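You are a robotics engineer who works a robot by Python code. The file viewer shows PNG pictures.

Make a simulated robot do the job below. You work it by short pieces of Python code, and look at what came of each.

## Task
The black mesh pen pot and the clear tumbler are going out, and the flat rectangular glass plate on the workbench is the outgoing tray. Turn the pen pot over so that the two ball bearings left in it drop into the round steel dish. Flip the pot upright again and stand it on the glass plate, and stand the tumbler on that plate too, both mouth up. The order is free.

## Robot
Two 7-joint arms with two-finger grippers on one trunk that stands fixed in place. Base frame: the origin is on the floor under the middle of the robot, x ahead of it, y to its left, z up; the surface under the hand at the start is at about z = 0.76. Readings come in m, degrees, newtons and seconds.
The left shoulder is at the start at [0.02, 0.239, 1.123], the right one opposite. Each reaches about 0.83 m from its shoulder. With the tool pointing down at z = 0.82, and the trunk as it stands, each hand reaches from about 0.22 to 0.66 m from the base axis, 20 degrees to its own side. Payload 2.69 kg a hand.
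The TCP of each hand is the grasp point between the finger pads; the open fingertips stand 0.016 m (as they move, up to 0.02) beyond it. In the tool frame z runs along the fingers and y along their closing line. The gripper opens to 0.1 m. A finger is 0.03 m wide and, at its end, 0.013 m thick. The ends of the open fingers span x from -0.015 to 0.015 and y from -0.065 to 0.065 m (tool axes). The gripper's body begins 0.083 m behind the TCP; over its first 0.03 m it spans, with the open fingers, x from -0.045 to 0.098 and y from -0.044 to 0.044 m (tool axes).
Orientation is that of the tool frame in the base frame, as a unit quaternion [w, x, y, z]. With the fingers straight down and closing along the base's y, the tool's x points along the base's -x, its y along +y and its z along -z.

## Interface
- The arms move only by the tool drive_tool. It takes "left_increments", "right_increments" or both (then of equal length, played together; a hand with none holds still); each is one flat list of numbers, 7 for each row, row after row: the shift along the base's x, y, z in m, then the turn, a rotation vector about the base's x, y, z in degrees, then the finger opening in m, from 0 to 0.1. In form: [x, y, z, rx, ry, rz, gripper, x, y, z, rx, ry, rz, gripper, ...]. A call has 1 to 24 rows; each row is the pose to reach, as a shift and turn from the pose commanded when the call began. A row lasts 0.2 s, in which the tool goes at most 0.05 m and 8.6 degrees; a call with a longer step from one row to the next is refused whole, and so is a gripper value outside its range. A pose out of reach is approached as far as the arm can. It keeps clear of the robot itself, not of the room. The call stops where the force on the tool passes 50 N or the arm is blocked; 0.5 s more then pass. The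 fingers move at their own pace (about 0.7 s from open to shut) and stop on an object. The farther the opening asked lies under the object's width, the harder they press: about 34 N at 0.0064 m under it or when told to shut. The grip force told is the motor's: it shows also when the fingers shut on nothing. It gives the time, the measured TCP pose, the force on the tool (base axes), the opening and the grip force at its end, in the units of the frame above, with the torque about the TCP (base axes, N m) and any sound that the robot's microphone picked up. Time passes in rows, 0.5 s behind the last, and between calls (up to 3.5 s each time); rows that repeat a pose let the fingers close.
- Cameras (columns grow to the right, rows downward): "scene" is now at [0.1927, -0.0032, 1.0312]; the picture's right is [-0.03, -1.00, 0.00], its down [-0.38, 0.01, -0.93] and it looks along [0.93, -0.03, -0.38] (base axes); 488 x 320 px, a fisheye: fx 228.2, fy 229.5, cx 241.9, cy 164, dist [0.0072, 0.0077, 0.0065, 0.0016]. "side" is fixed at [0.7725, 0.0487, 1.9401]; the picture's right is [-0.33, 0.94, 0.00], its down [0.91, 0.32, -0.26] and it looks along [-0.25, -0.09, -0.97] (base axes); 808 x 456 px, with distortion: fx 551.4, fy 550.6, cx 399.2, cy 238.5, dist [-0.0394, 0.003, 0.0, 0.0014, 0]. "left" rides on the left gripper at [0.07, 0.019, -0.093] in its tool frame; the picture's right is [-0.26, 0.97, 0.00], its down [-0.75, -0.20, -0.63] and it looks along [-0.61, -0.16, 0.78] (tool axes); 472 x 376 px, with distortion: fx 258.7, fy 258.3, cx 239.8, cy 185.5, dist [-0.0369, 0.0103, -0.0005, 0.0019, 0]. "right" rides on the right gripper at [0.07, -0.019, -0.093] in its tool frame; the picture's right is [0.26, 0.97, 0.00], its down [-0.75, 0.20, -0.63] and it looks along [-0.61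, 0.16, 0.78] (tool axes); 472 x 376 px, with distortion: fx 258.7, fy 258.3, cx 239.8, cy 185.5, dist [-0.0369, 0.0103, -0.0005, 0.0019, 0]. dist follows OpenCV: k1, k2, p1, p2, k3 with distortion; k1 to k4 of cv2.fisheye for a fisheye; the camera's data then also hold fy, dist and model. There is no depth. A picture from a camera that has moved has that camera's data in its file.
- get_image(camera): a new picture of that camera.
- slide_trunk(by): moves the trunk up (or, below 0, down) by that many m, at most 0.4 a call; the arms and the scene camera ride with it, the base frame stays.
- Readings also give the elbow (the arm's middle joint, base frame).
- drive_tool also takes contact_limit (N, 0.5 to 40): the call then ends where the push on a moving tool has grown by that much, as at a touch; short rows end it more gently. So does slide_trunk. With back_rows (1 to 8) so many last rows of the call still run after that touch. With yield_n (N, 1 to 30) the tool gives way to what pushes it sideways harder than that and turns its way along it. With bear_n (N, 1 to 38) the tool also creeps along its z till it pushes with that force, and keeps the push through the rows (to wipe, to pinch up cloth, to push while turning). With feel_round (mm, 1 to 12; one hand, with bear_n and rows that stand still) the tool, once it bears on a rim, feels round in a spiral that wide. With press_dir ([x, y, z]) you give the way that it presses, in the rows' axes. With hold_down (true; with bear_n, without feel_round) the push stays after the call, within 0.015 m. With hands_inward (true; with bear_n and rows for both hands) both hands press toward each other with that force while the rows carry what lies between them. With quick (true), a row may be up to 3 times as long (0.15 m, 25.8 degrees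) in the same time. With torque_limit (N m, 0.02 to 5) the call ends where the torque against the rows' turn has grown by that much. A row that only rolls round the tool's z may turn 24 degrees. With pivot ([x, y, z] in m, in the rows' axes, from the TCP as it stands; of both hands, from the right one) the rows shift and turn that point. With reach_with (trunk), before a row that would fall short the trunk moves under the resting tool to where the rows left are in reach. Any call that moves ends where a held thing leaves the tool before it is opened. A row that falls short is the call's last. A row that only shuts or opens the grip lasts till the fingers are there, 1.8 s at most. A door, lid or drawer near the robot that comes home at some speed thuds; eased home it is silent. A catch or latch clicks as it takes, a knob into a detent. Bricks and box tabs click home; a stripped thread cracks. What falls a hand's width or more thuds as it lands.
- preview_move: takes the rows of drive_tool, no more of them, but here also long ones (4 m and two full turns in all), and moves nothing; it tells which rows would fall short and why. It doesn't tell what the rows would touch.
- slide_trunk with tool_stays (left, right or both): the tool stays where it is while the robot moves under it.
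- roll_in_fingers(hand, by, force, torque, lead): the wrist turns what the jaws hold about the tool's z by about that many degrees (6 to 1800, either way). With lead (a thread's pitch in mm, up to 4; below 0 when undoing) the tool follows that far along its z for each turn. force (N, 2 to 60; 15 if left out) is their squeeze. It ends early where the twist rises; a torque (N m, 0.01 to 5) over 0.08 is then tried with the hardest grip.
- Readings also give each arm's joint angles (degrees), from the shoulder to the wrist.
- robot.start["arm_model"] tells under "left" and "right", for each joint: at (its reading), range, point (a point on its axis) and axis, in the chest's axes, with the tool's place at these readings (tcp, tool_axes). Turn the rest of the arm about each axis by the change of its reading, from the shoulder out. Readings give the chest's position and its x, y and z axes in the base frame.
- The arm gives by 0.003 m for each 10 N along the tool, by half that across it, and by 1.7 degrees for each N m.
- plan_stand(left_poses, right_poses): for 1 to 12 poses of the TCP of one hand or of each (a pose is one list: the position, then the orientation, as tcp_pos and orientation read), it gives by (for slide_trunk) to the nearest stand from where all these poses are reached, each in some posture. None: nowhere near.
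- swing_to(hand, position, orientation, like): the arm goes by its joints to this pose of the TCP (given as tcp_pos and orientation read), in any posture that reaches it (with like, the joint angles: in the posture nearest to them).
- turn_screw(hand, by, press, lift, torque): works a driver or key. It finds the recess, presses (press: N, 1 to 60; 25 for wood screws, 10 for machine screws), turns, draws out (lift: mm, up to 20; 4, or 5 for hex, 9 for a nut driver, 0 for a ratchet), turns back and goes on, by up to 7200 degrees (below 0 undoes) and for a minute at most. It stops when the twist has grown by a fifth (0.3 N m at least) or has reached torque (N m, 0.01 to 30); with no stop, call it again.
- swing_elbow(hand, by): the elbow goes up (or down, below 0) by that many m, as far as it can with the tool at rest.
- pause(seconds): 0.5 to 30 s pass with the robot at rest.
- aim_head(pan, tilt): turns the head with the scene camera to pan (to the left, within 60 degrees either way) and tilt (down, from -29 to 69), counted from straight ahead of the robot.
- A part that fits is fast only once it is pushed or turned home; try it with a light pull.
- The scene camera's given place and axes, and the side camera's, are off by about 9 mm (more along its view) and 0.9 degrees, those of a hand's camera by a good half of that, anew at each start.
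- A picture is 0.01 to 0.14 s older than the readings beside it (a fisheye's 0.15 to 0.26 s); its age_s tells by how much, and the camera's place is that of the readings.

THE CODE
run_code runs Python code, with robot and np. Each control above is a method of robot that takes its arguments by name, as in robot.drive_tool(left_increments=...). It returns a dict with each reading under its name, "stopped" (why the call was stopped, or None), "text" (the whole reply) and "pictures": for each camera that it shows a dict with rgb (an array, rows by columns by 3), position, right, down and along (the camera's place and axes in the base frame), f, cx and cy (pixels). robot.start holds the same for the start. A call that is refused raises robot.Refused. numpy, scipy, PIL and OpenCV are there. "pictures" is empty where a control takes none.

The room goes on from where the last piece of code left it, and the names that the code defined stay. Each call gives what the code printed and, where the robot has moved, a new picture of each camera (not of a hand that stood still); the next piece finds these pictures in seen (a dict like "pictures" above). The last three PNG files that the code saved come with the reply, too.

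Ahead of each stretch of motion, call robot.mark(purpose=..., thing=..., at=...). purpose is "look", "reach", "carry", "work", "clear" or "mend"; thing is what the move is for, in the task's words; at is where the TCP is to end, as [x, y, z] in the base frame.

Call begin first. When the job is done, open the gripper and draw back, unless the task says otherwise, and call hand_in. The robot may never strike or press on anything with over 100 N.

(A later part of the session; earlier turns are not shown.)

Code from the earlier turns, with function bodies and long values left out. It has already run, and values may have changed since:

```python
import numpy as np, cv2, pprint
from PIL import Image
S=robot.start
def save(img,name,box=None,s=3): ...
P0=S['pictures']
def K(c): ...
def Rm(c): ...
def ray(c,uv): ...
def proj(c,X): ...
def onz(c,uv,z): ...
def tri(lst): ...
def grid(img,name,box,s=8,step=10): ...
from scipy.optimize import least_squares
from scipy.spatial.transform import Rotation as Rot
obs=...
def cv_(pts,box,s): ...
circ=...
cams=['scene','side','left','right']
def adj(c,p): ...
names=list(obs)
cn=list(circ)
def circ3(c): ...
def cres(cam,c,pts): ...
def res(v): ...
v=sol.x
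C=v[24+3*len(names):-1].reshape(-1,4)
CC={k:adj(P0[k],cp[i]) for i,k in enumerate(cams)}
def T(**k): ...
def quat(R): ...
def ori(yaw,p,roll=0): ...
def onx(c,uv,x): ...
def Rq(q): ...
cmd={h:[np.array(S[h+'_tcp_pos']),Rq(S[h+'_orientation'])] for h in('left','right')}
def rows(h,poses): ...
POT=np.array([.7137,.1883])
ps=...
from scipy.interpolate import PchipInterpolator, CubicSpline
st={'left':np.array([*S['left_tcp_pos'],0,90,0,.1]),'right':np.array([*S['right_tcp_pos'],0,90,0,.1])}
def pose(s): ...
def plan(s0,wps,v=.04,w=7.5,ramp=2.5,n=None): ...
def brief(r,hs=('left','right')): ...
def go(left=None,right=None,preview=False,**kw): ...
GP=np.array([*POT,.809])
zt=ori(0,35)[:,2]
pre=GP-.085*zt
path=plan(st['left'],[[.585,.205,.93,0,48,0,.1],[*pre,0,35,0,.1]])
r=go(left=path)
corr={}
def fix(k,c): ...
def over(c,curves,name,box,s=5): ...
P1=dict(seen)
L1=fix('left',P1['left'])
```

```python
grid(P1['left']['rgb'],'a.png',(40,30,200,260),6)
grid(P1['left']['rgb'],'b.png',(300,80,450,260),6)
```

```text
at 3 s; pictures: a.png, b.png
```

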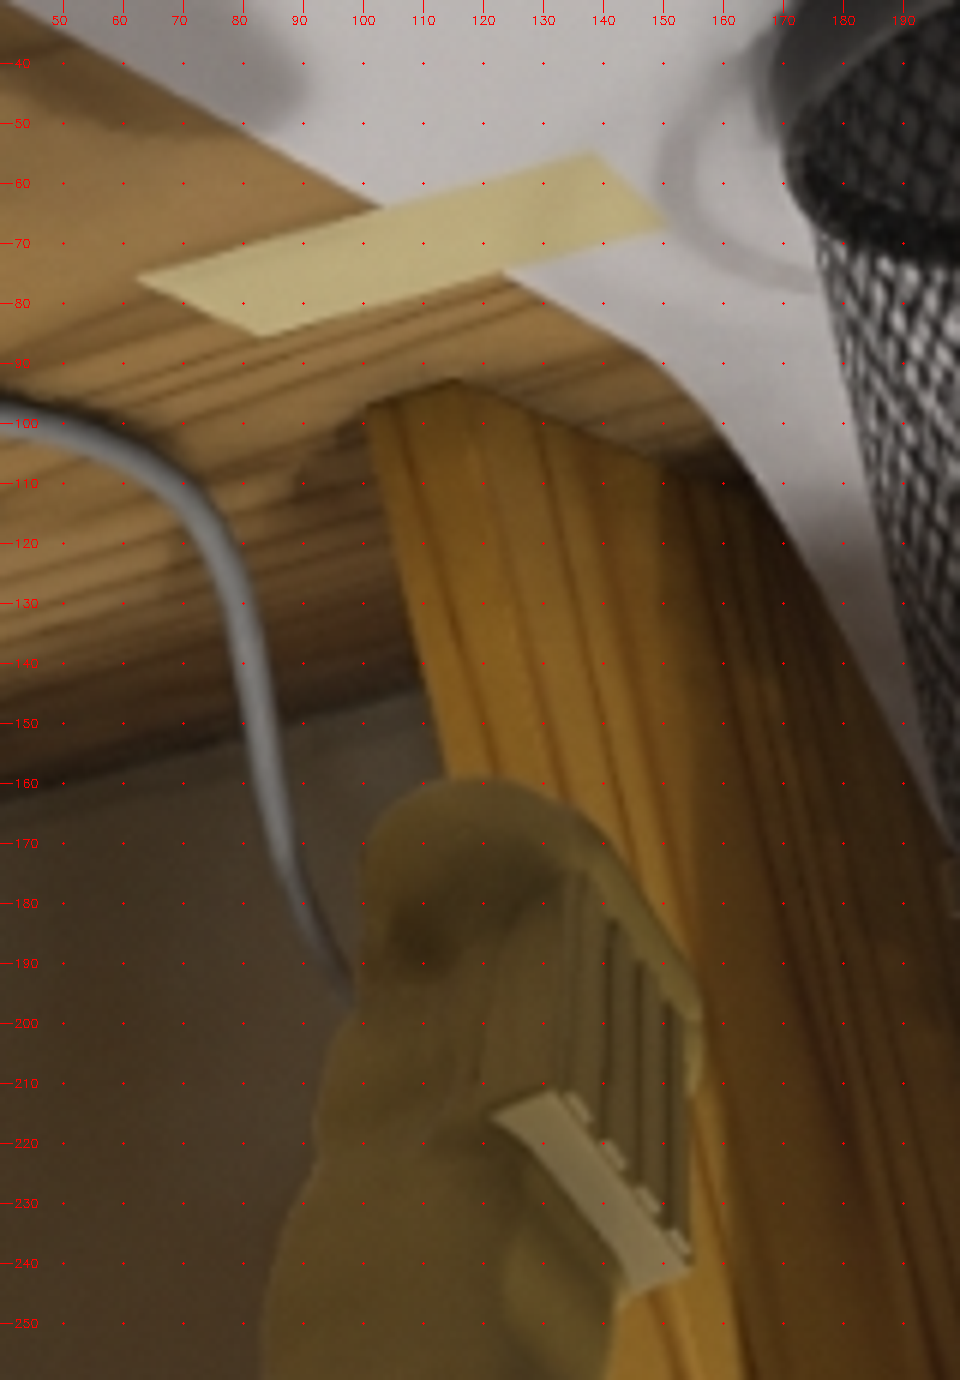

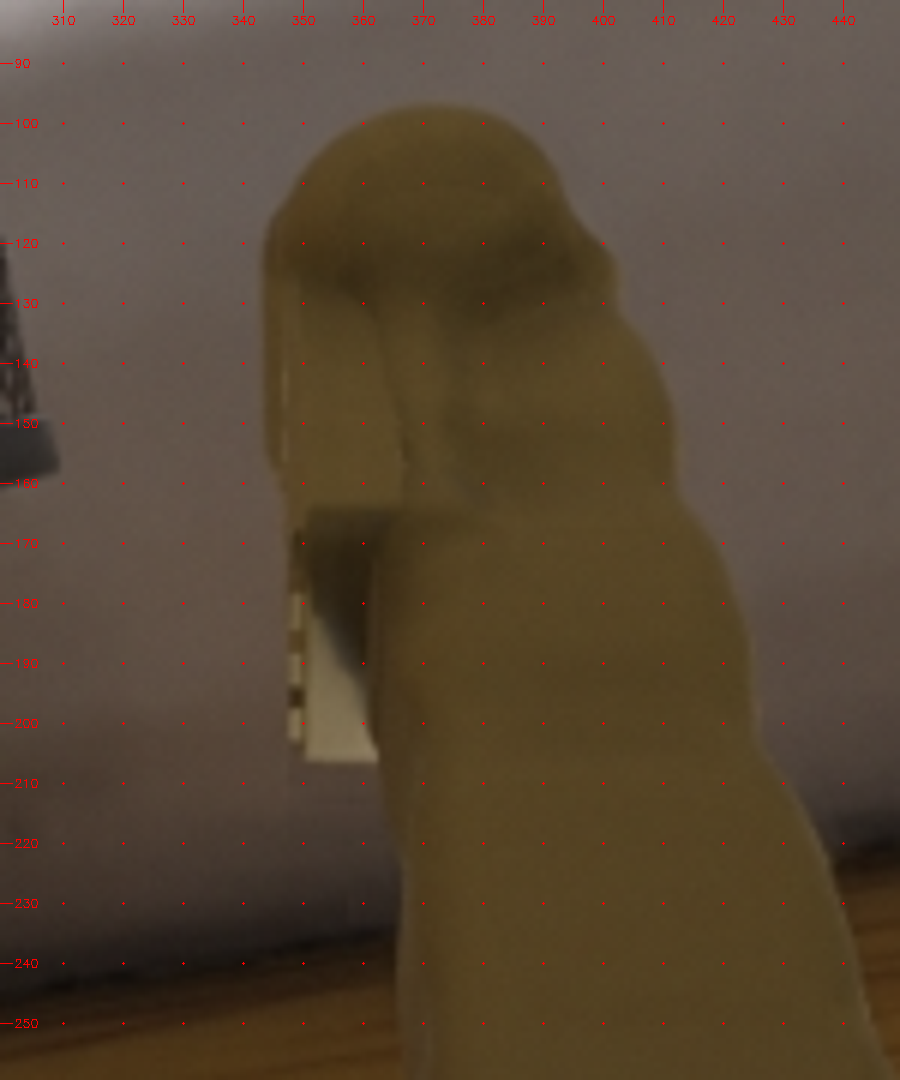

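```python
views={k:(k,P0[k]) for k in cams}; views['L1']=('left',P1['left'])
for n,uv in dict(t2nr=(62,76),t2fr=(83.3,85.8),t2nl=(138.3,54.5),t2fl=(151.5,67.5)).items(): obs[n]['L1']=uv
circ['pot_base']['L1']=cv_([(200,168),(300,80),(430,26),(600,3),(740,15),(810,55)],(140,0),6)
circ['pot_rim']['L1']=cv_([(358,1070),(1006,920)],(140,0),6)
def adjc(c,p):
    c=dict(c);R0=Rm(c);U,_,Vt=np.linalg.svd(R0);R0=U@Vt
    c['position']=c['position']+R0@p[:3];R=R0@Rot.from_rotvec(p[3:]).as_matrix();c['right'],c['down'],c['along']=R.T;return c
def bundle(v0):
  def res(v):
    cp=v[:24].reshape(4,6);X=v[24:24+3*len(names)].reshape(-1,3);C=v[24+3*len(names):-1].reshape(-1,4);zt=v[-1]
    cc={k:adjc(c,cp[cams.index(m)]) for k,(m,c) in views.items()};r=[]
    for n,x in zip(names,X):
        for k,uv in obs[n].items(): r+=list((proj(cc[k],x)-uv)/(0.5 if k in cams else 1.))
        if n[0]=='t': r.append((x[2]-zt)/0.0005)
    for n,c in zip(cn,C):
        for k,pts in circ[n].items(): r+=list(np.array(cres(cc[k],c,pts))/(0.6 if k in cams else 1.5))
        if 'base' in n: r.append((c[2]-zt)/0.001)
    for i,k in enumerate(cams):
        f=1 if i<2 else .55
        r+=list(cp[i,:3]/(0.006*f))+list(cp[i,3:]/np.radians(.55*f))
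    return np.array(r)
  return least_squares(res,v0,x_scale=0.01,loss='soft_l1',max_nfev=40)
circ['pot_rim'].pop('L1')
v0=v.copy();v0[:24]=0
sol=bundle(v0);v=sol.x
cp=v[:24].reshape(4,6);X=v[24:24+3*len(names)].reshape(-1,3);C=v[24+3*len(names):-1].reshape(-1,4)
print(np.sqrt((sol.fun**2).mean()),v[-1]);print(cp[:,:3],np.degrees(cp[:,3:]))
for n,x in zip(names,X):
    if n[0]=='p':print(n,x)
for n,x in zip(cn,C):print(n,x)
def fix(k,c): return adjc(c,cp[cams.index(k)])
L1=fix('left',P1['left'])
over(L1,[circ3(C[0]),circ3(C[1])],'a.png',(140,0,340,200),5)
# pad corners in the tool frame (pad edge at tool x=+0.012 assumed)
Rt=Rq(r['left_orientation']) if 'left_orientation' in r else None
pt=np.array([0.6436,0.1875,0.858]);Rt=Rq([0.461,0,0.888,0])
def tool_on_x(uv,x):
    o=Rt.T@(L1['position']-pt);d=Rt.T@ray(L1,uv);return o+d*(x-o[0])/d[0]
for uv in[(134,211),(137,175),(348,164),(346,126)]: print(uv,tool_on_x(uv,.012))
for uv in[(154.5,239),(154,198),(348,206)]: print(uv,tool_on_x(uv,-.012))
Sd=fix('side',P1['side'])
print('side tips',onz(Sd,(460,340),.853),onz(Sd,(519.3,361),.853))
```

```text
0.48584485596967525 0.7619786928142445
[[-0.0015 -0.0072  0.0062]
 [ 0.0001  0.0017  0.0042]
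 [-0.0005  0.0027 -0.0036]
 [ 0.0011 -0.0039 -0.0055]] [[ 0.1322  0.7814  0.4515]
 [ 0.0763 -0.1892 -0.3055]
 [-0.5512  0.1297 -0.1783]
 [ 0.1013  0.0075 -0.0533]]
pnl [ 0.4259 -0.195   0.7643]
pfl [ 0.6707 -0.1934  0.765 ]
pnr [ 0.4271 -0.5436  0.7672]
pfr [ 0.6711 -0.5435  0.766 ]
pot_rim [0.7109 0.187  0.8551 0.0395]
pot_base [0.7106 0.1868 0.7615 0.0392]
tum_rim [0.6988 0.391  0.852  0.0386]
tum_base [0.6992 0.3916 0.762  0.0342]
dish_rim [0.4801 0.3    0.8021 0.0745]
(134, 211) [ 0.012  -0.0399 -0.0259]
(137, 175) [ 0.012  -0.0473 -0.0001]
(348, 164) [ 0.012   0.0419 -0.0235]
(346, 126) [0.012  0.049  0.0018]
(154.5, 239) [-0.012  -0.0447 -0.0202]
(154, 198) [-0.012  -0.0536  0.0109]
(348, 206) [-0.012   0.0429 -0.0207]
side tips [0.6504 0.1284 0.853 ] [0.6505 0.2484 0.853 ]
at 3 s; pictures: a.png
```

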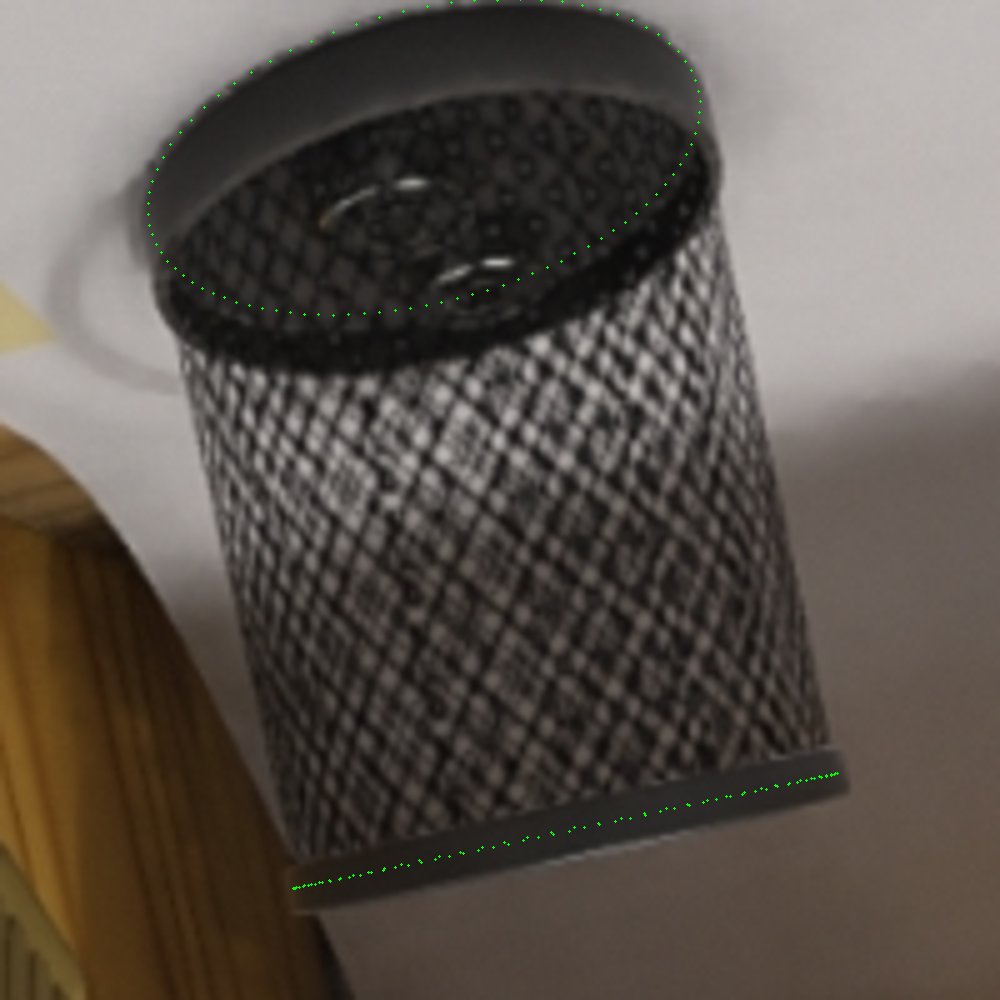

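```python
ZT=.7617;POT=np.array([.7108,.187]);TUM=np.array([.699,.3913]);DISH=np.array([.480,.300]);ZD=.802
GP=np.array([POT[0]-.003,POT[1]+.0005,.813])
robot.mark(purpose='reach',thing='black mesh pen pot',at=[float(x) for x in GP])
path=plan(st['left'],[[*GP,0,35,0,.1]],v=.022,ramp=2)
g=np.array([*GP,0,35,0,.074])
r=go(left=path+[path[-1],g,g])
```

```text
t 6.2 stopped None
left {'tcp_pos': [0.7058, 0.1877, 0.813], 'orientation': [0.461, 0.0, 0.888, -0.001], 'force': [1.0, 0.0, 0.7], 'wrist_torque': [-0.03, -0.02, -0.02], 'width': 0.0821, 'finger_force': 33.2, 'joint angles': [104.4, -9.7, -4.4, 71.7, 8.0, 22.7, 2.9], 'elbow': [0.335, 0.1892, 1.1747]}
["left joints allow a turn about the tool's z of: [50.0, -320.0]"] [0.0191, -0.0004, 1.1237]
at 6 s; pictures: scene, left, side
```

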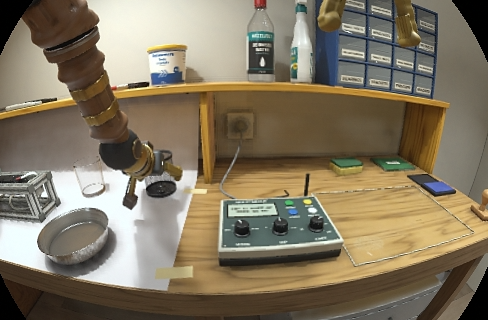

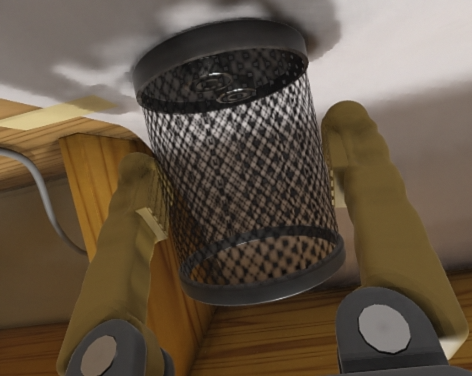

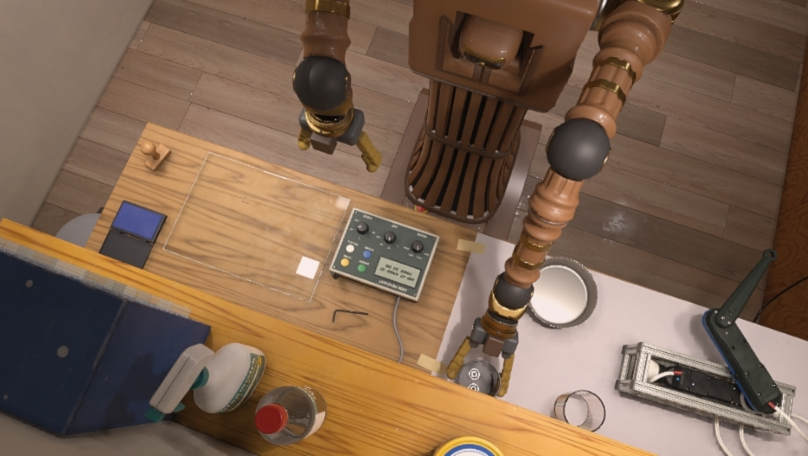

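```python
P2=dict(seen);L2=fix('left',P2['left'])
rimc=np.array([*POT,.855,.0400]);basec=np.array([*POT,ZT,.0393])
over(L2,[circ3(rimc),circ3(basec)],'a.png',(100,0,400,330),3)
pG=np.array(r['left_tcp_pos']);RG=Rq(r['left_orientation'])
def ring(c,n=36):
    a=np.linspace(0,2*np.pi,n,endpoint=False);return np.c_[c[0]+c[3]*np.cos(a),c[1]+c[3]*np.sin(a),np.full(n,c[2])]
potW=np.vstack([ring([*POT,z,.0405]) for z in np.linspace(ZT,.858,8)])
potT=(potW-pG)@RG; lipT=(ring([*POT,.858,.038],360)-pG)@RG; uT=RG.T@np.array([0,0,1.])
def box(x,y,z,n=6): return np.array([[a,b,c] for a in np.linspace(*x,n) for b in np.linspace(*y,n) for c in np.linspace(*z,n)])
def handT(side,w):
    s=1 if side=='left' else -1
    P=[box((-.045,.045),(-.044,.044),(-.135,-.083)),box((.04,.098),tuple(sorted((0,s*.044))),(-.122,-.083))]
    for z in np.linspace(-.083,.02,10):
        yo=w/2+.02 if z>-.04 else np.interp(z,[-.083,-.04],[.044,w/2+.02])
        P.append(np.array([[x,sy*y,z] for x in(-.016,0,.016) for sy in(1,-1) for y in(yo,yo-.018)]))
    a=np.linspace(0,2*np.pi,16)
    for z in np.linspace(-.25,-.135,8): P.append(np.c_[.048*np.cos(a),.048*np.sin(a),np.full(16,z)])
    return np.vstack(P)
def dbox(P,lo,hi): return np.linalg.norm(np.maximum(0,np.maximum(np.array(lo)-P,P-np.array(hi))),axis=1).min()
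def dcyl(P,c,r_,z1): return np.hypot(np.maximum(0,np.hypot(P[:,0]-c[0],P[:,1]-c[1])-r_),np.maximum(0,P[:,2]-z1)).min()
def clear(P):
    rr=np.hypot(P[:,0]-DISH[0],P[:,1]-DISH[1])
    return dict(table=dbox(P,(.402,-.72,.7),(1.1,1.2,ZT)),dish=np.hypot(rr-.075,np.maximum(0,P[:,2]-ZD)).min(),
      frame=dbox(P,(.535,.458,.7),(.63,.85,.858)),pend=min(dbox(P,(.45,-.175,.7),(.6,.025,.803)),dbox(P,(.475,-.155,.7),(.505,0,.822))),
      ant=dcyl(P,(.61,-.154),.006,.848),shelf=min(dbox(P,(.735,-.8,.995),(1.1,1.2,1.4)),dbox(P,(.745,.055,.7),(1.1,.078,1))))
def world(s,PT): p,R,_=pose(s);return PT@R.T+p
def check(h,path,held=None,extra={}):
    out={}
    for s in path:
        H=world(s,handT(h,s[6] if held is None else .082))
        for nm,P in(('hand',H),)+((('obj',world(s,held)),) if held is not None else ()):
            d=clear(P); d.update({k:dcyl(P,*e) for k,e in extra.items()})
            for k,x in d.items(): out[nm+'_'+k]=min(out.get(nm+'_'+k,9),x)
    print({k:round(float(x),3) for k,x in out.items() if x<.06})
def lip(s):
    L=world(s,lipT);return L[L[:,2].argmin()]
def tilt(s): return np.degrees(np.arccos((pose(s)[1]@uT)[2]))
for ph,p in[(-60,15),(-85,7),(-100,3),(-115,0),(-130,-4),(-145,-7),(-160,-10),(-175,-12)]:
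    s=np.array([0,0,0,0,p,ph,.074]);u=pose(s)[1]@uT;l=lip(s)
    d=u[:2]/np.linalg.norm(u[:2]); 
    s[:2]=DISH-.018*d-l[:2]
    for z in np.arange(.83,.95,.002):
        s[2]=z;c1=clear(world(s,handT('left',.082)));c2=clear(world(s,potT))
        if min(c1['table'],c1['dish'],c2['dish'])>.012:break
    print(ph,p,'tilt',round(tilt(s)),'u',u.round(2),'tcp',s[:3].round(3),'lip',lip(s).round(3),round(c1['dish'],3),round(c2['dish'],3))
```

```text
-60 15 tilt 57 u [-0.45  0.71  0.55] tcp [0.516 0.233 0.872] lip [0.49  0.285 0.866] 0.013 0.02
-85 7 tilt 82 u [-0.56  0.81  0.14] tcp [0.514 0.241 0.878] lip [0.49  0.285 0.847] 0.014 0.035
-100 3 tilt 96 u [-0.58  0.81 -0.11] tcp [0.51  0.25  0.876] lip [0.491 0.285 0.833] 0.013 0.035
-115 0 tilt 110 u [-0.58  0.74 -0.34] tcp [0.505 0.26  0.874] lip [0.491 0.286 0.822] 0.012 0.037
-130 -4 tilt 124 u [-0.54  0.63 -0.56] tcp [0.498 0.272 0.884] lip [0.492 0.286 0.826] 0.013 0.05
-145 -7 tilt 137 u [-0.49  0.47 -0.73] tcp [0.491 0.283 0.888] lip [0.493 0.288 0.828] 0.014 0.054
-160 -10 tilt 149 u [-0.43  0.28 -0.86] tcp [0.483 0.294 0.886] lip [0.495 0.29  0.826] 0.013 0.052
-175 -12 tilt 156 u [-0.39  0.07 -0.92] tcp [0.477 0.299 0.878] lip [0.498 0.297 0.82 ] 0.013 0.045
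at 6 s; pictures: a.png
```

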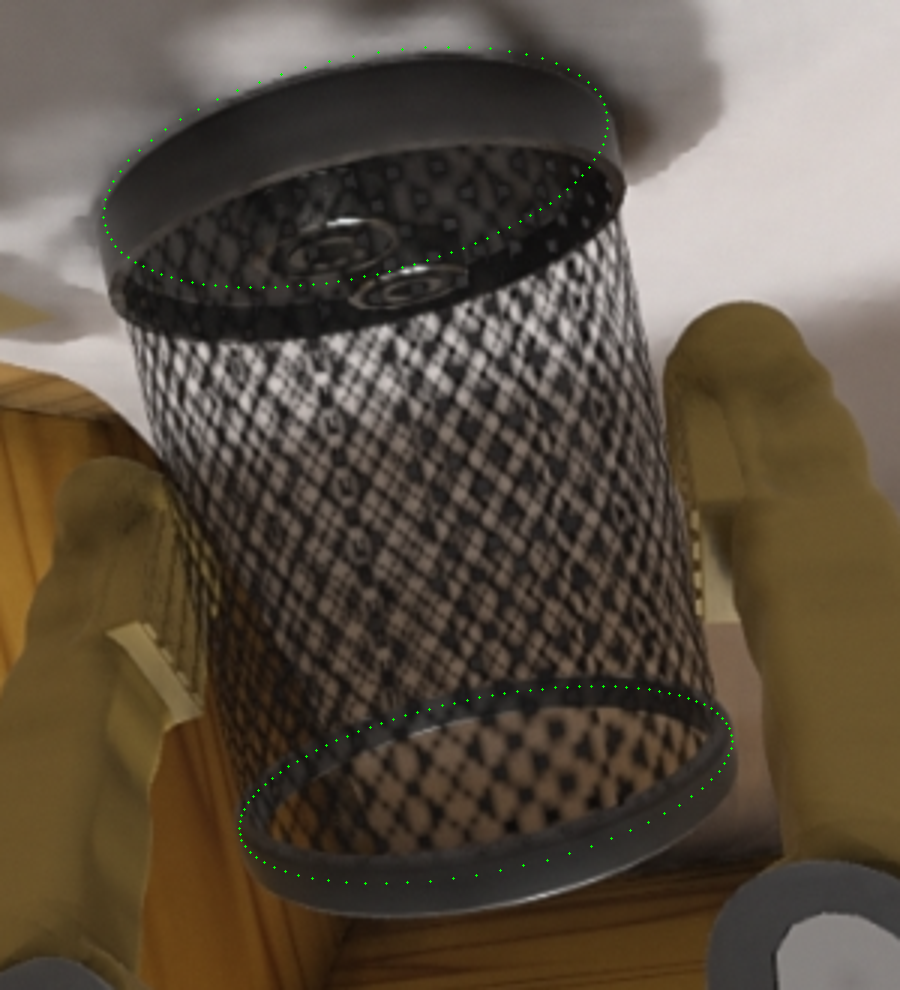

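```python
G=.074
wA=[[.70,.1885,.84,0,35,0,G],[.62,.205,.885,0,27,-22,G],[.545,.228,.888,0,15,-55,G],[.515,.240,.882,0,9,-78,G]]
pA=plan(st['left'],wA,v=.035,w=7.5)
wB=[[.510,.250,.880,0,3,-100,G],[.505,.260,.880,0,0,-115,G],[.498,.272,.884,0,-4,-130,G],[.491,.283,.887,0,-7,-145,G],[.483,.294,.886,0,-10,-160,G],[.478,.298,.883,0,-12,-172,G]]
pB=plan(pA[-1],wB,w=5.5,ramp=2)
print(len(pA),len(pB));check('left',pA[1:],potT,extra={'tum':(TUM,.04,.855)});check('left',pB,potT)
go(left=pA[::2]+pB[::2]+[pB[-1]],preview=True)
robot.mark(purpose='carry',thing='black mesh pen pot',at=[float(x) for x in pA[-1][:3]])
r=go(left=pA)
```

```text
15 20
{'hand_table': 0.049, 'hand_dish': 0.015, 'hand_shelf': 0.054, 'obj_table': 0.03, 'obj_dish': 0.036}
{'hand_table': 0.051, 'hand_dish': 0.012, 'obj_dish': 0.036}
19 every row is in reach
t 9.8 stopped None
left {'tcp_pos': [0.5119, 0.2399, 0.8831], 'orientation': [0.504, -0.479, 0.59, -0.409], 'force': [-0.4, -0.1, -1.8], 'wrist_torque': [0.02, 0.01, 0.02], 'width': 0.0821, 'finger_force': 33.1, 'joint angles': [108.0, 26.7, 17.7, 124.7, -14.5, 90.8, 49.6], 'elbow': [0.3063, 0.3745, 1.186]}
["left joints allow a turn about the tool's z of: [120.0, -200.0]"] [0.0192, -0.0004, 1.1237]
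at 10 s; pictures: scene, left, side
```

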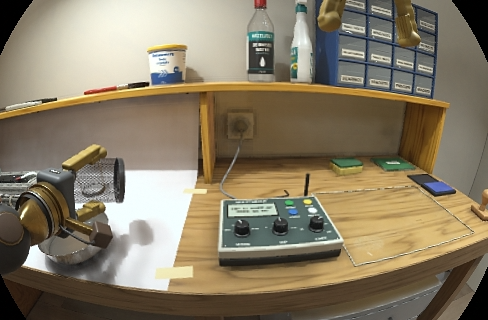

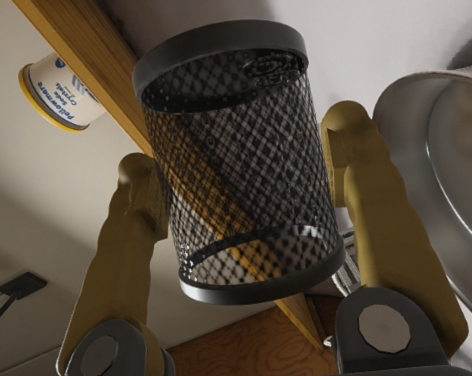

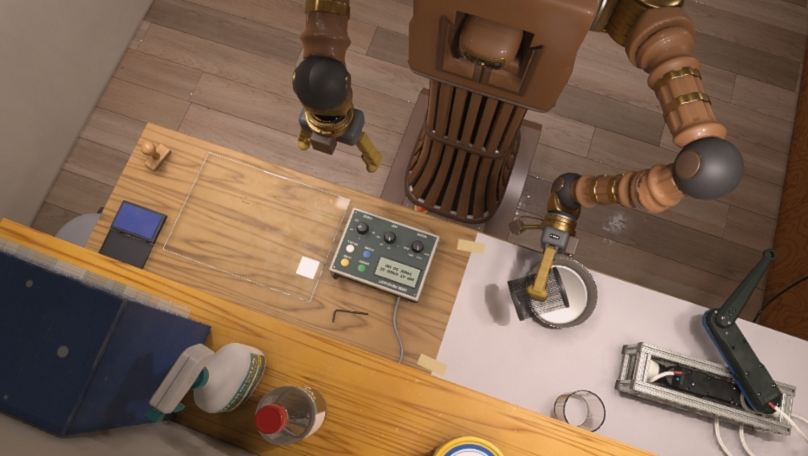

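```python
P3=dict(seen);L3=fix('left',P3['left']);Sd=fix('side',P3['side'])
over(L3,[circ3([*DISH,ZD,.0745])],'a.png',(200,0,472,376),3)
over(Sd,[circ3([*DISH,ZD,.0745]),world(st['left'],lipT)],'b.png',(480,210,620,350),7)
go(left=pB,preview=True)
```

```text
20 every row is in reach
at 10 s; pictures: scene, side, a.png, b.png
```

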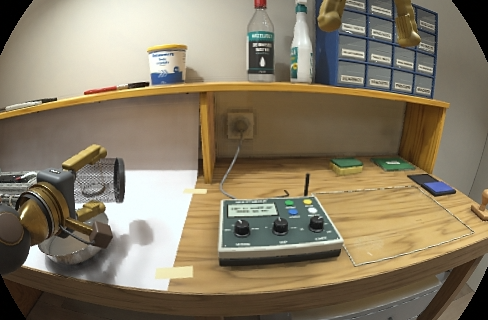

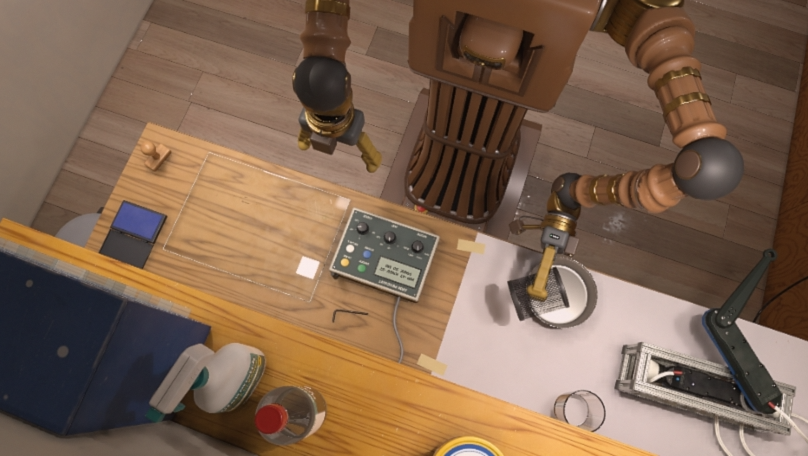

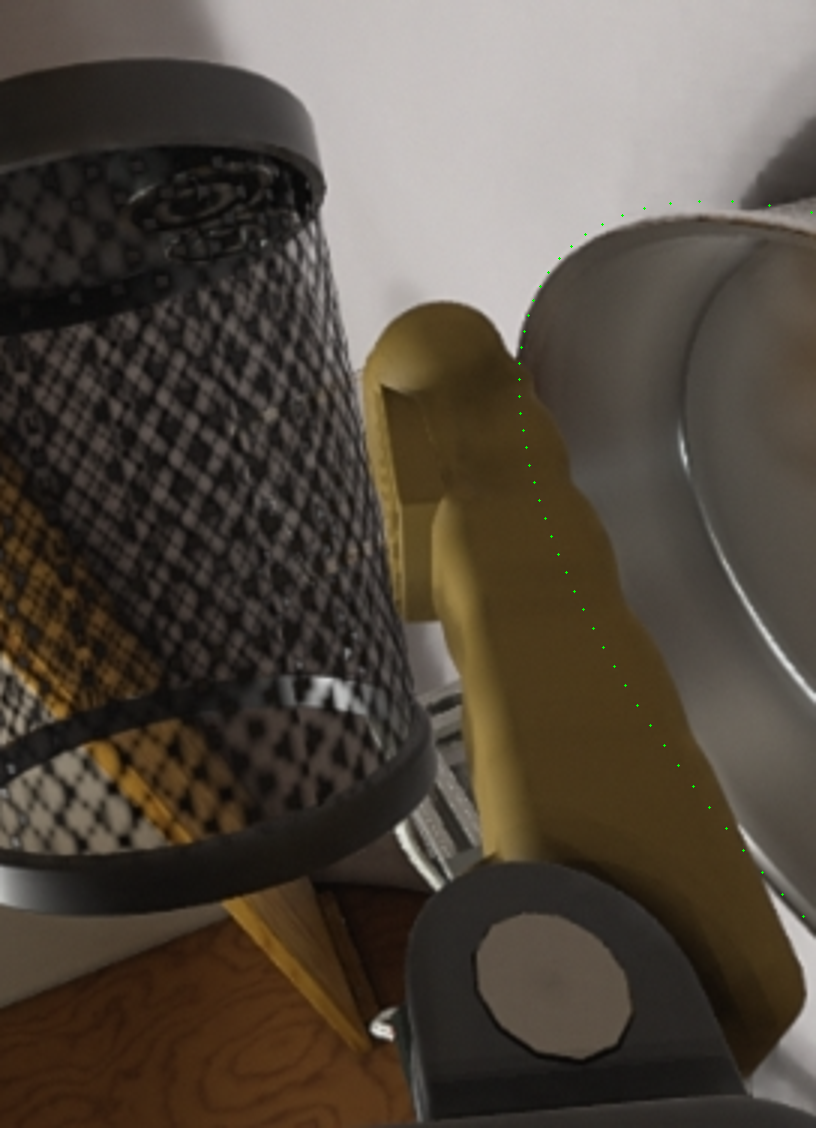

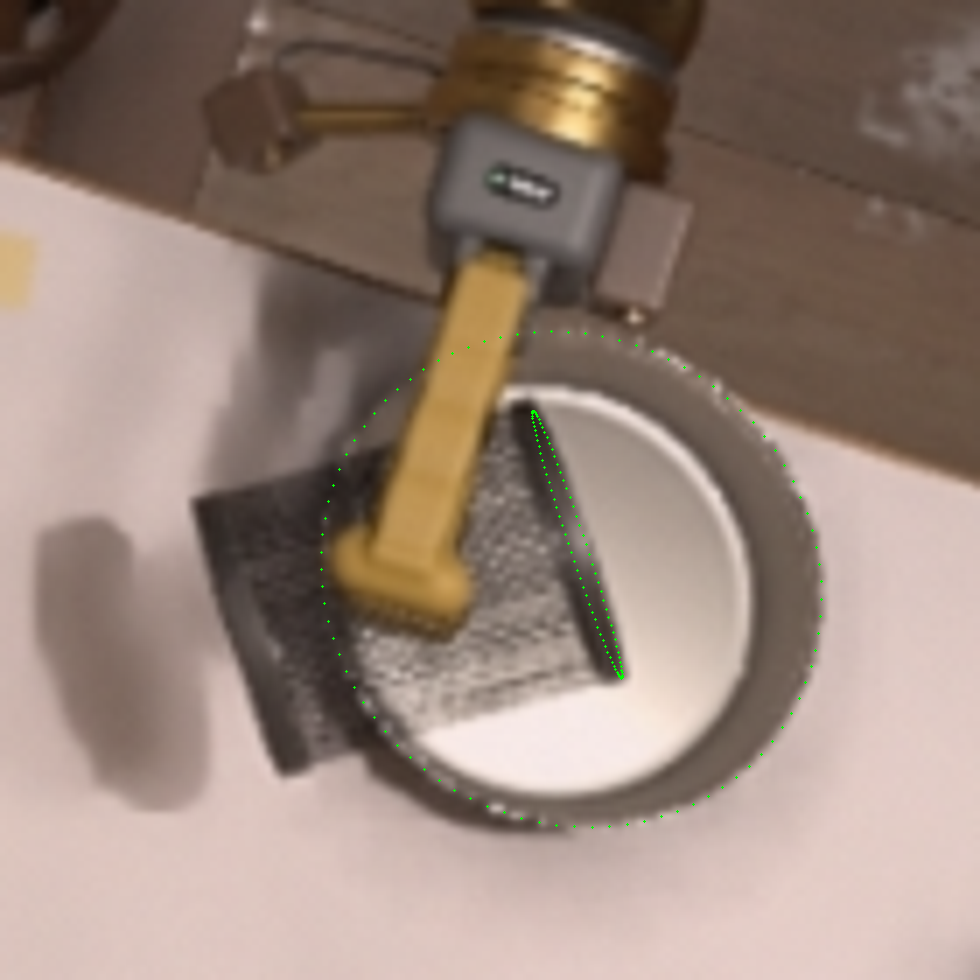

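```python
robot.mark(purpose='work',thing='black mesh pen pot',at=[float(x) for x in pB[-1][:3]])
r=go(left=pB)
L=robot.get_image(camera='left')['pictures']['left'];Sd=robot.get_image(camera='side')['pictures']['side'];Sc=robot.get_image(camera='scene')['pictures']['scene']
save(L['rgb'],'a.png',s=3);save(Sd['rgb'],'b.png',(480,200,640,360),6);save(Sc['rgb'],'c.png',(0,130,170,300),6)
```

```text
t 14.5 stopped None
left {'tcp_pos': [0.476, 0.2991, 0.8837], 'orientation': [-0.055, 0.628, -0.044, 0.775], 'force': [0.3, -0.3, -1.3], 'wrist_torque': [-0.02, 0.01, 0.01], 'width': 0.0821, 'finger_force': 32.9, 'joint angles': [84.8, 51.8, 33.9, 117.6, -53.2, 97.6, 129.3], 'elbow': [0.2273, 0.4828, 1.0802]}
["left joints allow a turn about the tool's z of: [320.0, -50.0]"] [0.0191, -0.0003, 1.1237]
at 14 s; pictures: scene, left, side, a.png, b.png, c.png
```

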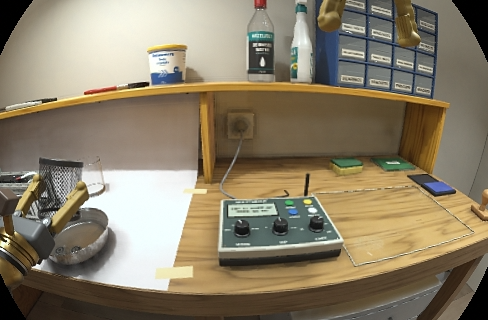

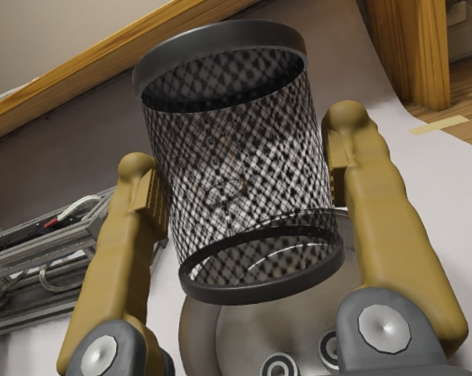

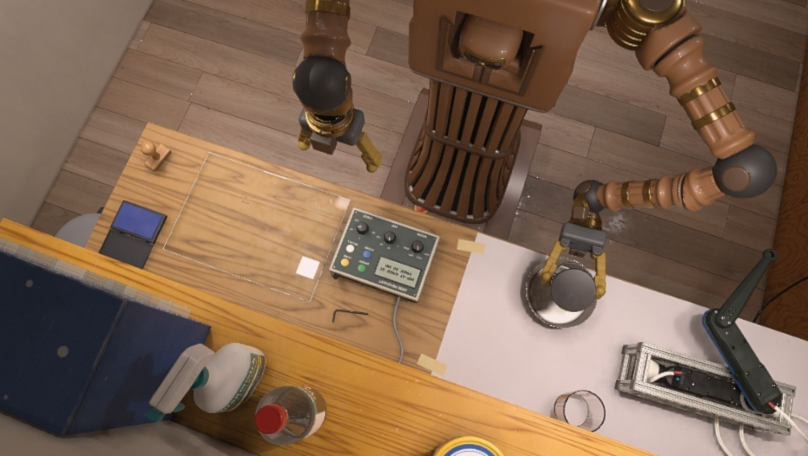

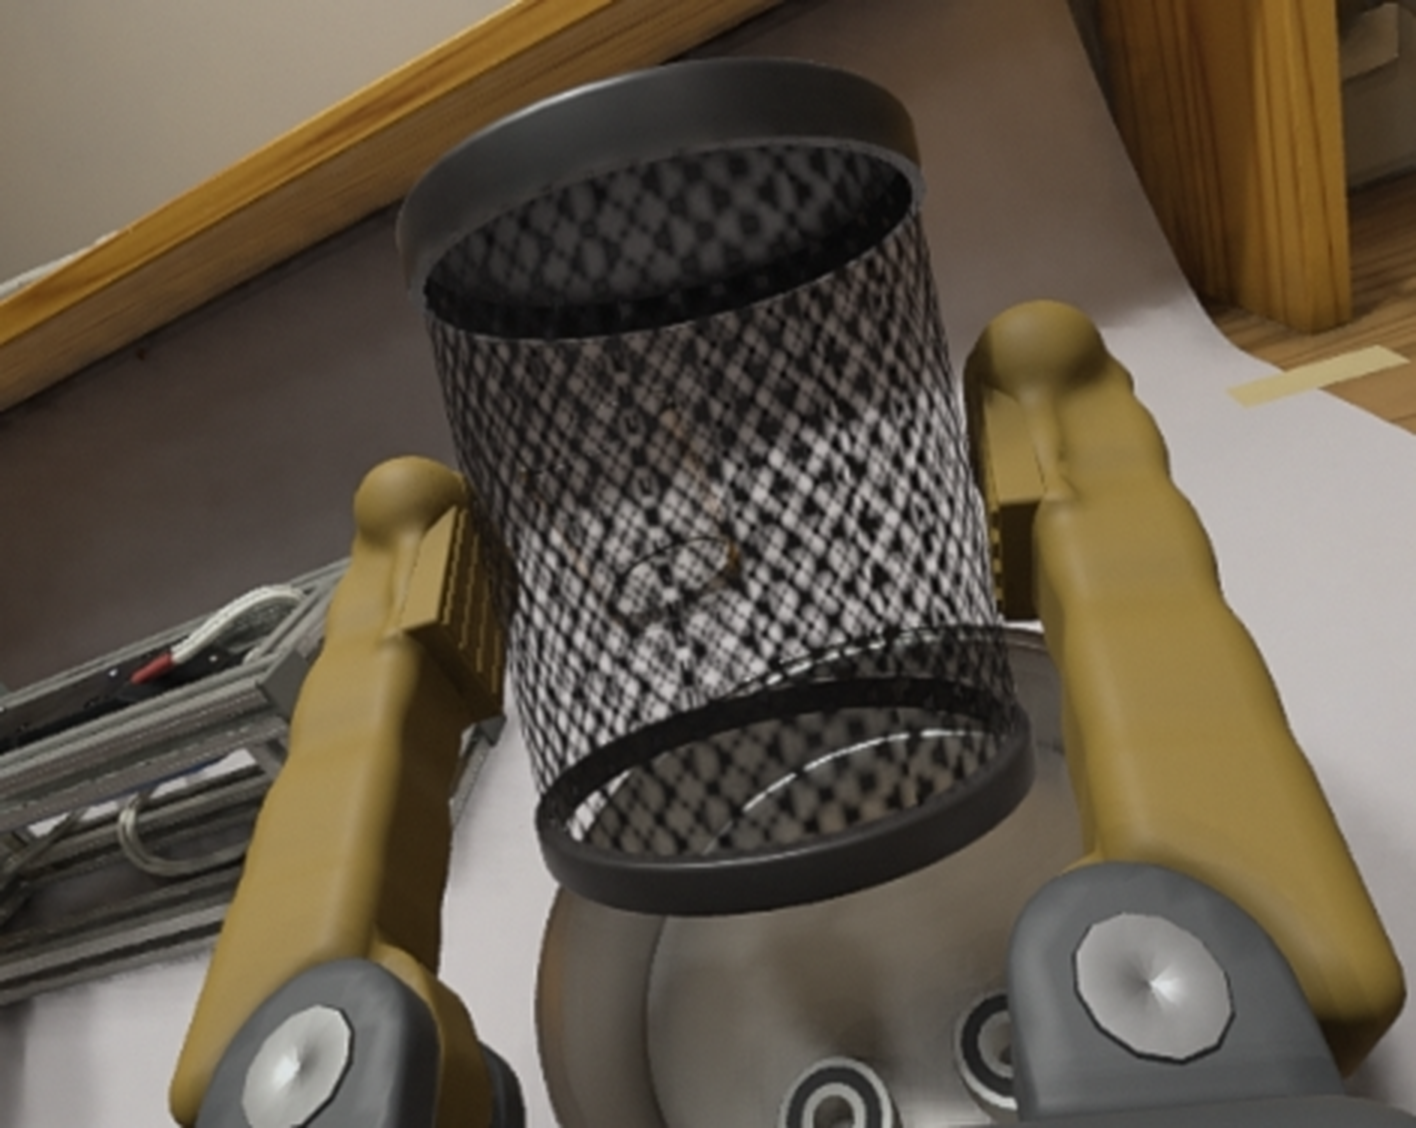

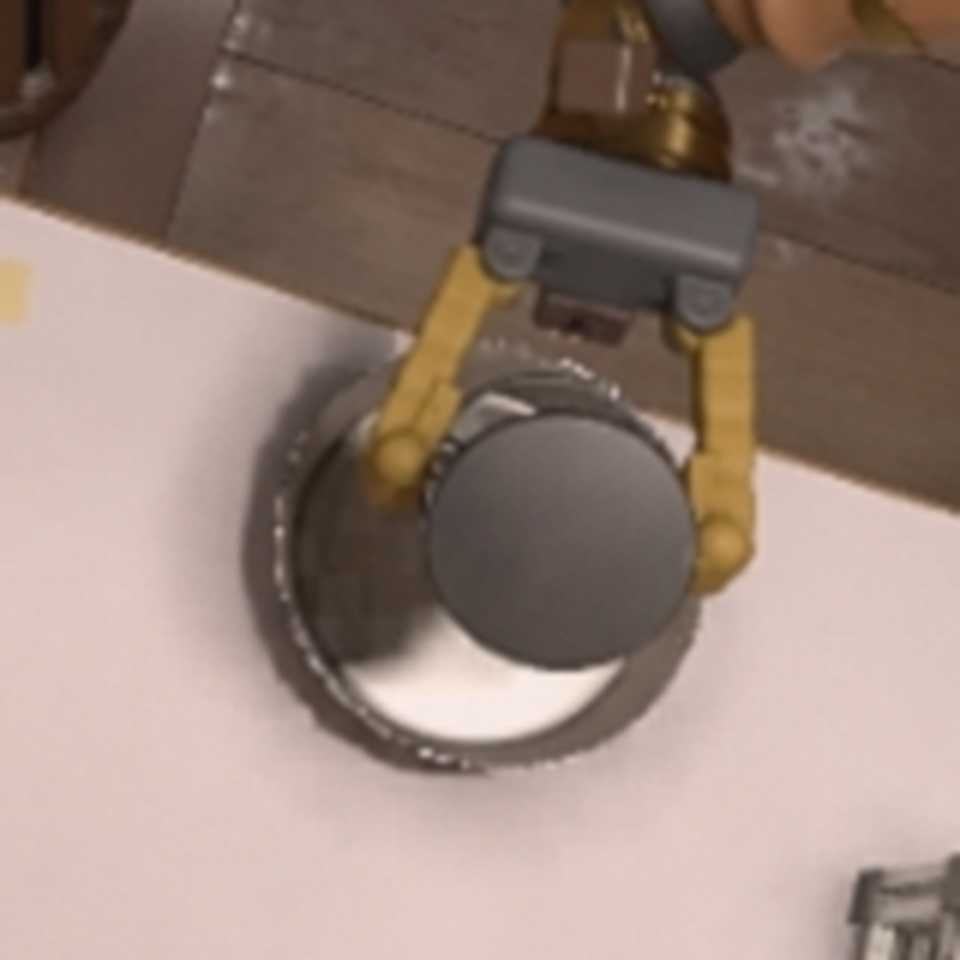

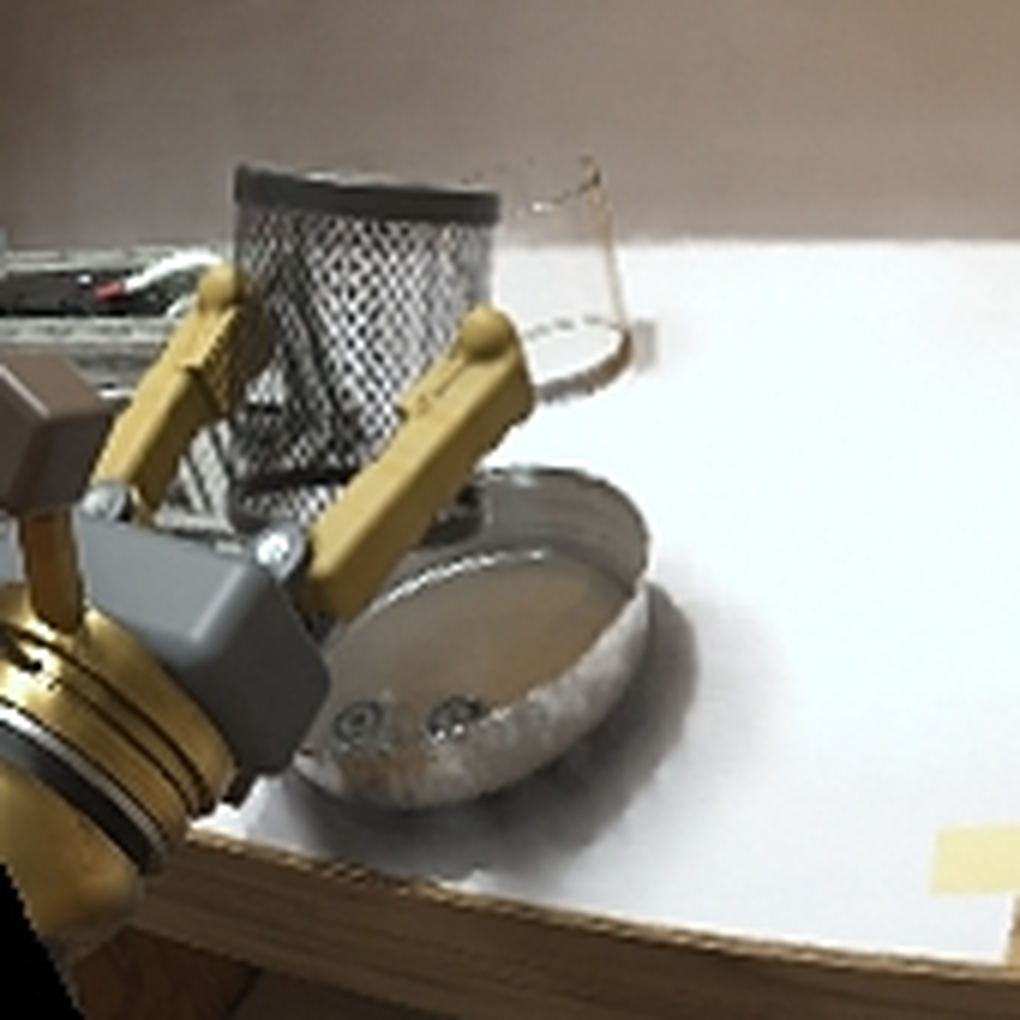

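```python
REL=np.array([.555,.150])
offL=(POT-pG[:2]); print(offL)
tR=np.array([REL[0]-.003,REL[1],.813])
wC=[[.495,.275,.903,0,-2,-135,G],[.525,.22,.905,0,11,-85,G],[.547,.17,.875,0,26,-32,G],[*tR[:2],.826,0,35,0,G]]
pC=plan(st['left'],wC,w=8.3,ramp=2.2);print(len(pC))
check('left',pC,potT)
print(max(np.degrees(Rot.from_matrix(pose(a)[1]@pose(b)[1].T).magnitude()) for a,b in zip(pC[:-1],pC[1:])))
go(left=pC,preview=True)
for yaw,p in[(25,40),(30,40),(20,38)]:
    s=np.array([*REL,.815,yaw,p,0,.1]);check('right',[s]);print(robot.plan_stand(right_poses=[list(s[:3])+quat(ori(yaw,p))])['by'])
```

```text
[ 0.005  -0.0007]
24
{'hand_table': 0.032, 'hand_dish': 0.017, 'obj_table': 0.013, 'obj_dish': 0.05}
8.025216467583071
24 every row is in reach
{'hand_table': 0.028, 'hand_dish': 0.023, 'hand_pend': 0.026}
-0.3
{'hand_table': 0.028, 'hand_dish': 0.023, 'hand_pend': 0.016}
-0.3
{'hand_table': 0.027, 'hand_dish': 0.022, 'hand_pend': 0.038}
-0.3
at 14 s; pictures: scene, side
```

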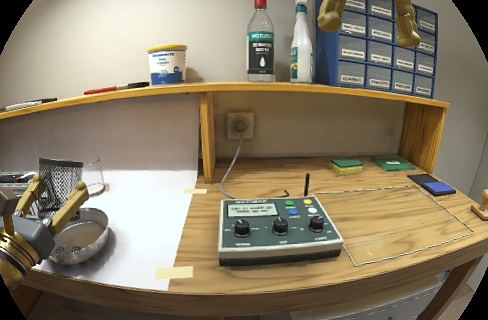

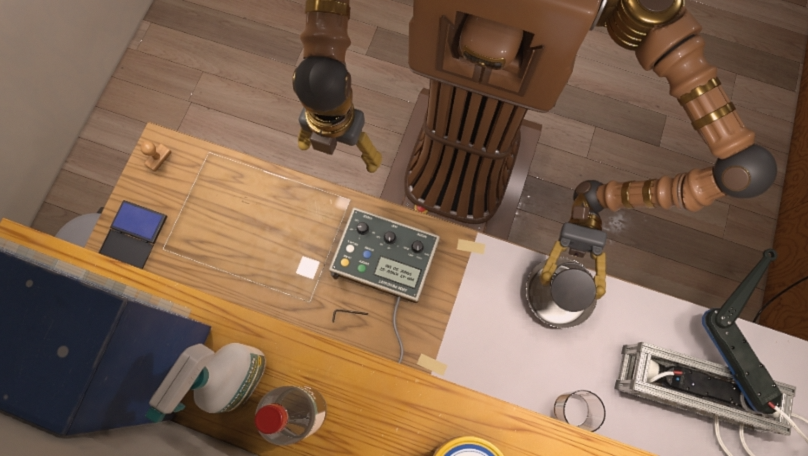

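```python
for xy in[(.555,.15),(.54,.14),(.53,.13),(.55,.125)]:
  for yaw,p in[(25,40),(33,40),(40,42),(45,48)]:
    s=np.array([*xy,.815,yaw,p,0,.1]);zt=ori(yaw,p)[:,2];s0=s.copy();s0[:3]-=.085*zt
    up=s.copy();up[2]=.92;up[1]-=.02
    t=robot.preview_move(right_increments=rows('right',[pose(np.array([.45,0,.97,yaw*.8,55,0,.1])),pose(s0),pose(s),pose(up)]))['text']
    print(xy,yaw,p,robot.plan_stand(right_poses=[list(s[:3])+quat(ori(yaw,p))])['by'],t[:150],end=' ');check('right',[s0,(s+s0)/2,s])
```

```text
(0.555, 0.15) 25 40 -0.3 every row is in reach {'hand_table': 0.028, 'hand_dish': 0.023, 'hand_pend': 0.026}
(0.555, 0.15) 33 40 -0.1 every row is in reach {'hand_table': 0.028, 'hand_dish': 0.022, 'hand_pend': 0.011}
(0.555, 0.15) 40 42 0.0 every row is in reach {'hand_table': 0.028, 'hand_dish': 0.021, 'hand_pend': 0.006}
(0.555, 0.15) 45 48 -0.3 every row is in reach {'hand_table': 0.028, 'hand_dish': 0.02, 'hand_pend': 0.009}
(0.54, 0.14) 25 40 -0.3 every row is in reach {'hand_table': 0.028, 'hand_dish': 0.025, 'hand_pend': 0.022}
(0.54, 0.14) 33 40 -0.3 every row is in reach {'hand_table': 0.028, 'hand_dish': 0.024, 'hand_pend': 0.003}
(0.54, 0.14) 40 42 -0.1 every row is in reach {'hand_table': 0.028, 'hand_dish': 0.024, 'hand_pend': 0.0}
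(0.54, 0.14) 45 48 -0.2 every row is in reach {'hand_table': 0.028, 'hand_dish': 0.024, 'hand_pend': 0.008}
(0.53, 0.13) 25 40 -0.3 every row is in reach {'hand_table': 0.028, 'hand_dish': 0.031, 'hand_pend': 0.017}
(0.53, 0.13) 33 40 -0.1 every row is in reach {'hand_table': 0.028, 'hand_dish': 0.031, 'hand_pend': 0.002}
(0.53, 0.13) 40 42 -0.1 every row is in reach {'hand_table': 0.028, 'hand_dish': 0.03, 'hand_pend': 0.0}
(0.53, 0.13) 45 48 -0.2 every row is in reach {'hand_table': 0.028, 'hand_dish': 0.031, 'hand_pend': 0.008}
(0.55, 0.125) 25 40 -0.3 every row is in reach {'hand_table': 0.028, 'hand_dish': 0.043, 'hand_pend': 0.004}
(0.55, 0.125) 33 40 -0.1 every row is in reach {'hand_table': 0.028, 'hand_dish': 0.042, 'hand_pend': 0.0}
(0.55, 0.125) 40 42 -0.1 every row is in reach {'hand_table': 0.028, 'hand_dish': 0.041, 'hand_pend': 0.0}
(0.55, 0.125) 45 48 -0.2 every row is in reach {'hand_table': 0.028, 'hand_dish': 0.04, 'hand_pend': 0.0}
at 14 s; pictures: scene, side
```

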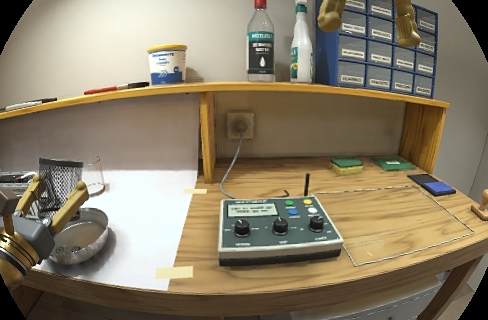

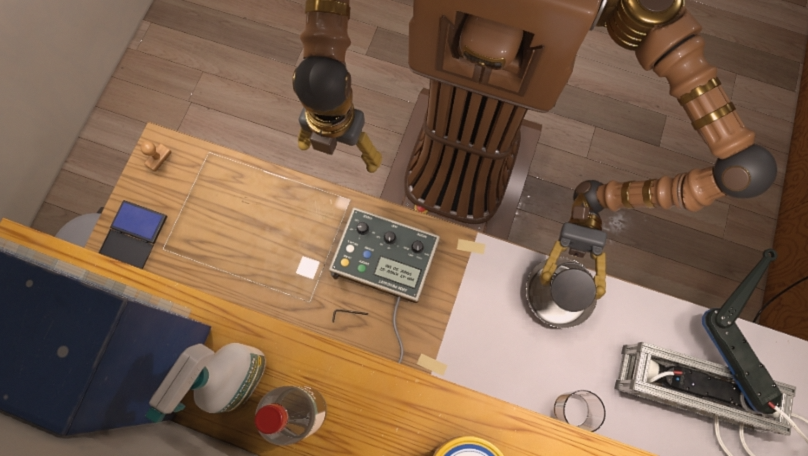

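```python
robot.mark(purpose='carry',thing='black mesh pen pot',at=[float(x) for x in tR])
r=go(left=pC)
if not r['stopped']:
    dn=[np.array([*tR[:2],z,0,35,0,G]) for z in(.821,.817,.8145,.8125,.8115)]
    r=go(left=dn,contact_limit=4)
```

```text
t 19.7 stopped None
left {'tcp_pos': [0.5505, 0.1508, 0.8258], 'orientation': [0.46, -0.001, 0.888, -0.002], 'force': [-1.0, 0.3, -2.3], 'wrist_torque': [-0.01, 0.02, -0.02], 'width': 0.0821, 'finger_force': 32.6, 'joint angles': [117.9, -10.8, 7.9, 112.0, 15.2, 51.1, -3.7], 'elbow': [0.3133, 0.1762, 1.2446]}
["left joints allow a turn about the tool's z of: [10.0, -310.0]"] [0.0204, -0.0004, 1.1216]
t 21.6 stopped stopped in row 5 (left hand): the force on the tool changed by as much as was asked; the commanded pose now lies on the row's line, as far along as the tool got
left {'tcp_pos': [0.5502, 0.1497, 0.8132], 'orientation': [0.46, 0.001, 0.888, -0.001], 'force': [-0.3, -0.3, -1.2], 'wrist_torque': [0.06, 0.01, -0.03], 'width': 0.0821, 'finger_force': 33.3, 'joint angles': [115.7, -11.3, 7.6, 110.7, 15.4, 52.0, -3.7], 'elbow': [0.3184, 0.1715, 1.2336]}
["left joints allow a turn about the tool's z of: [10.0, -310.0]", "stopped in row 5 (left hand): the force on the tool changed by as much as was asked; the commanded pose now lies on the row's line, as far along as the tool got"] [0.0203, -0.0005, 1.1216]
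at 22 s; pictures: scene, left, side
```

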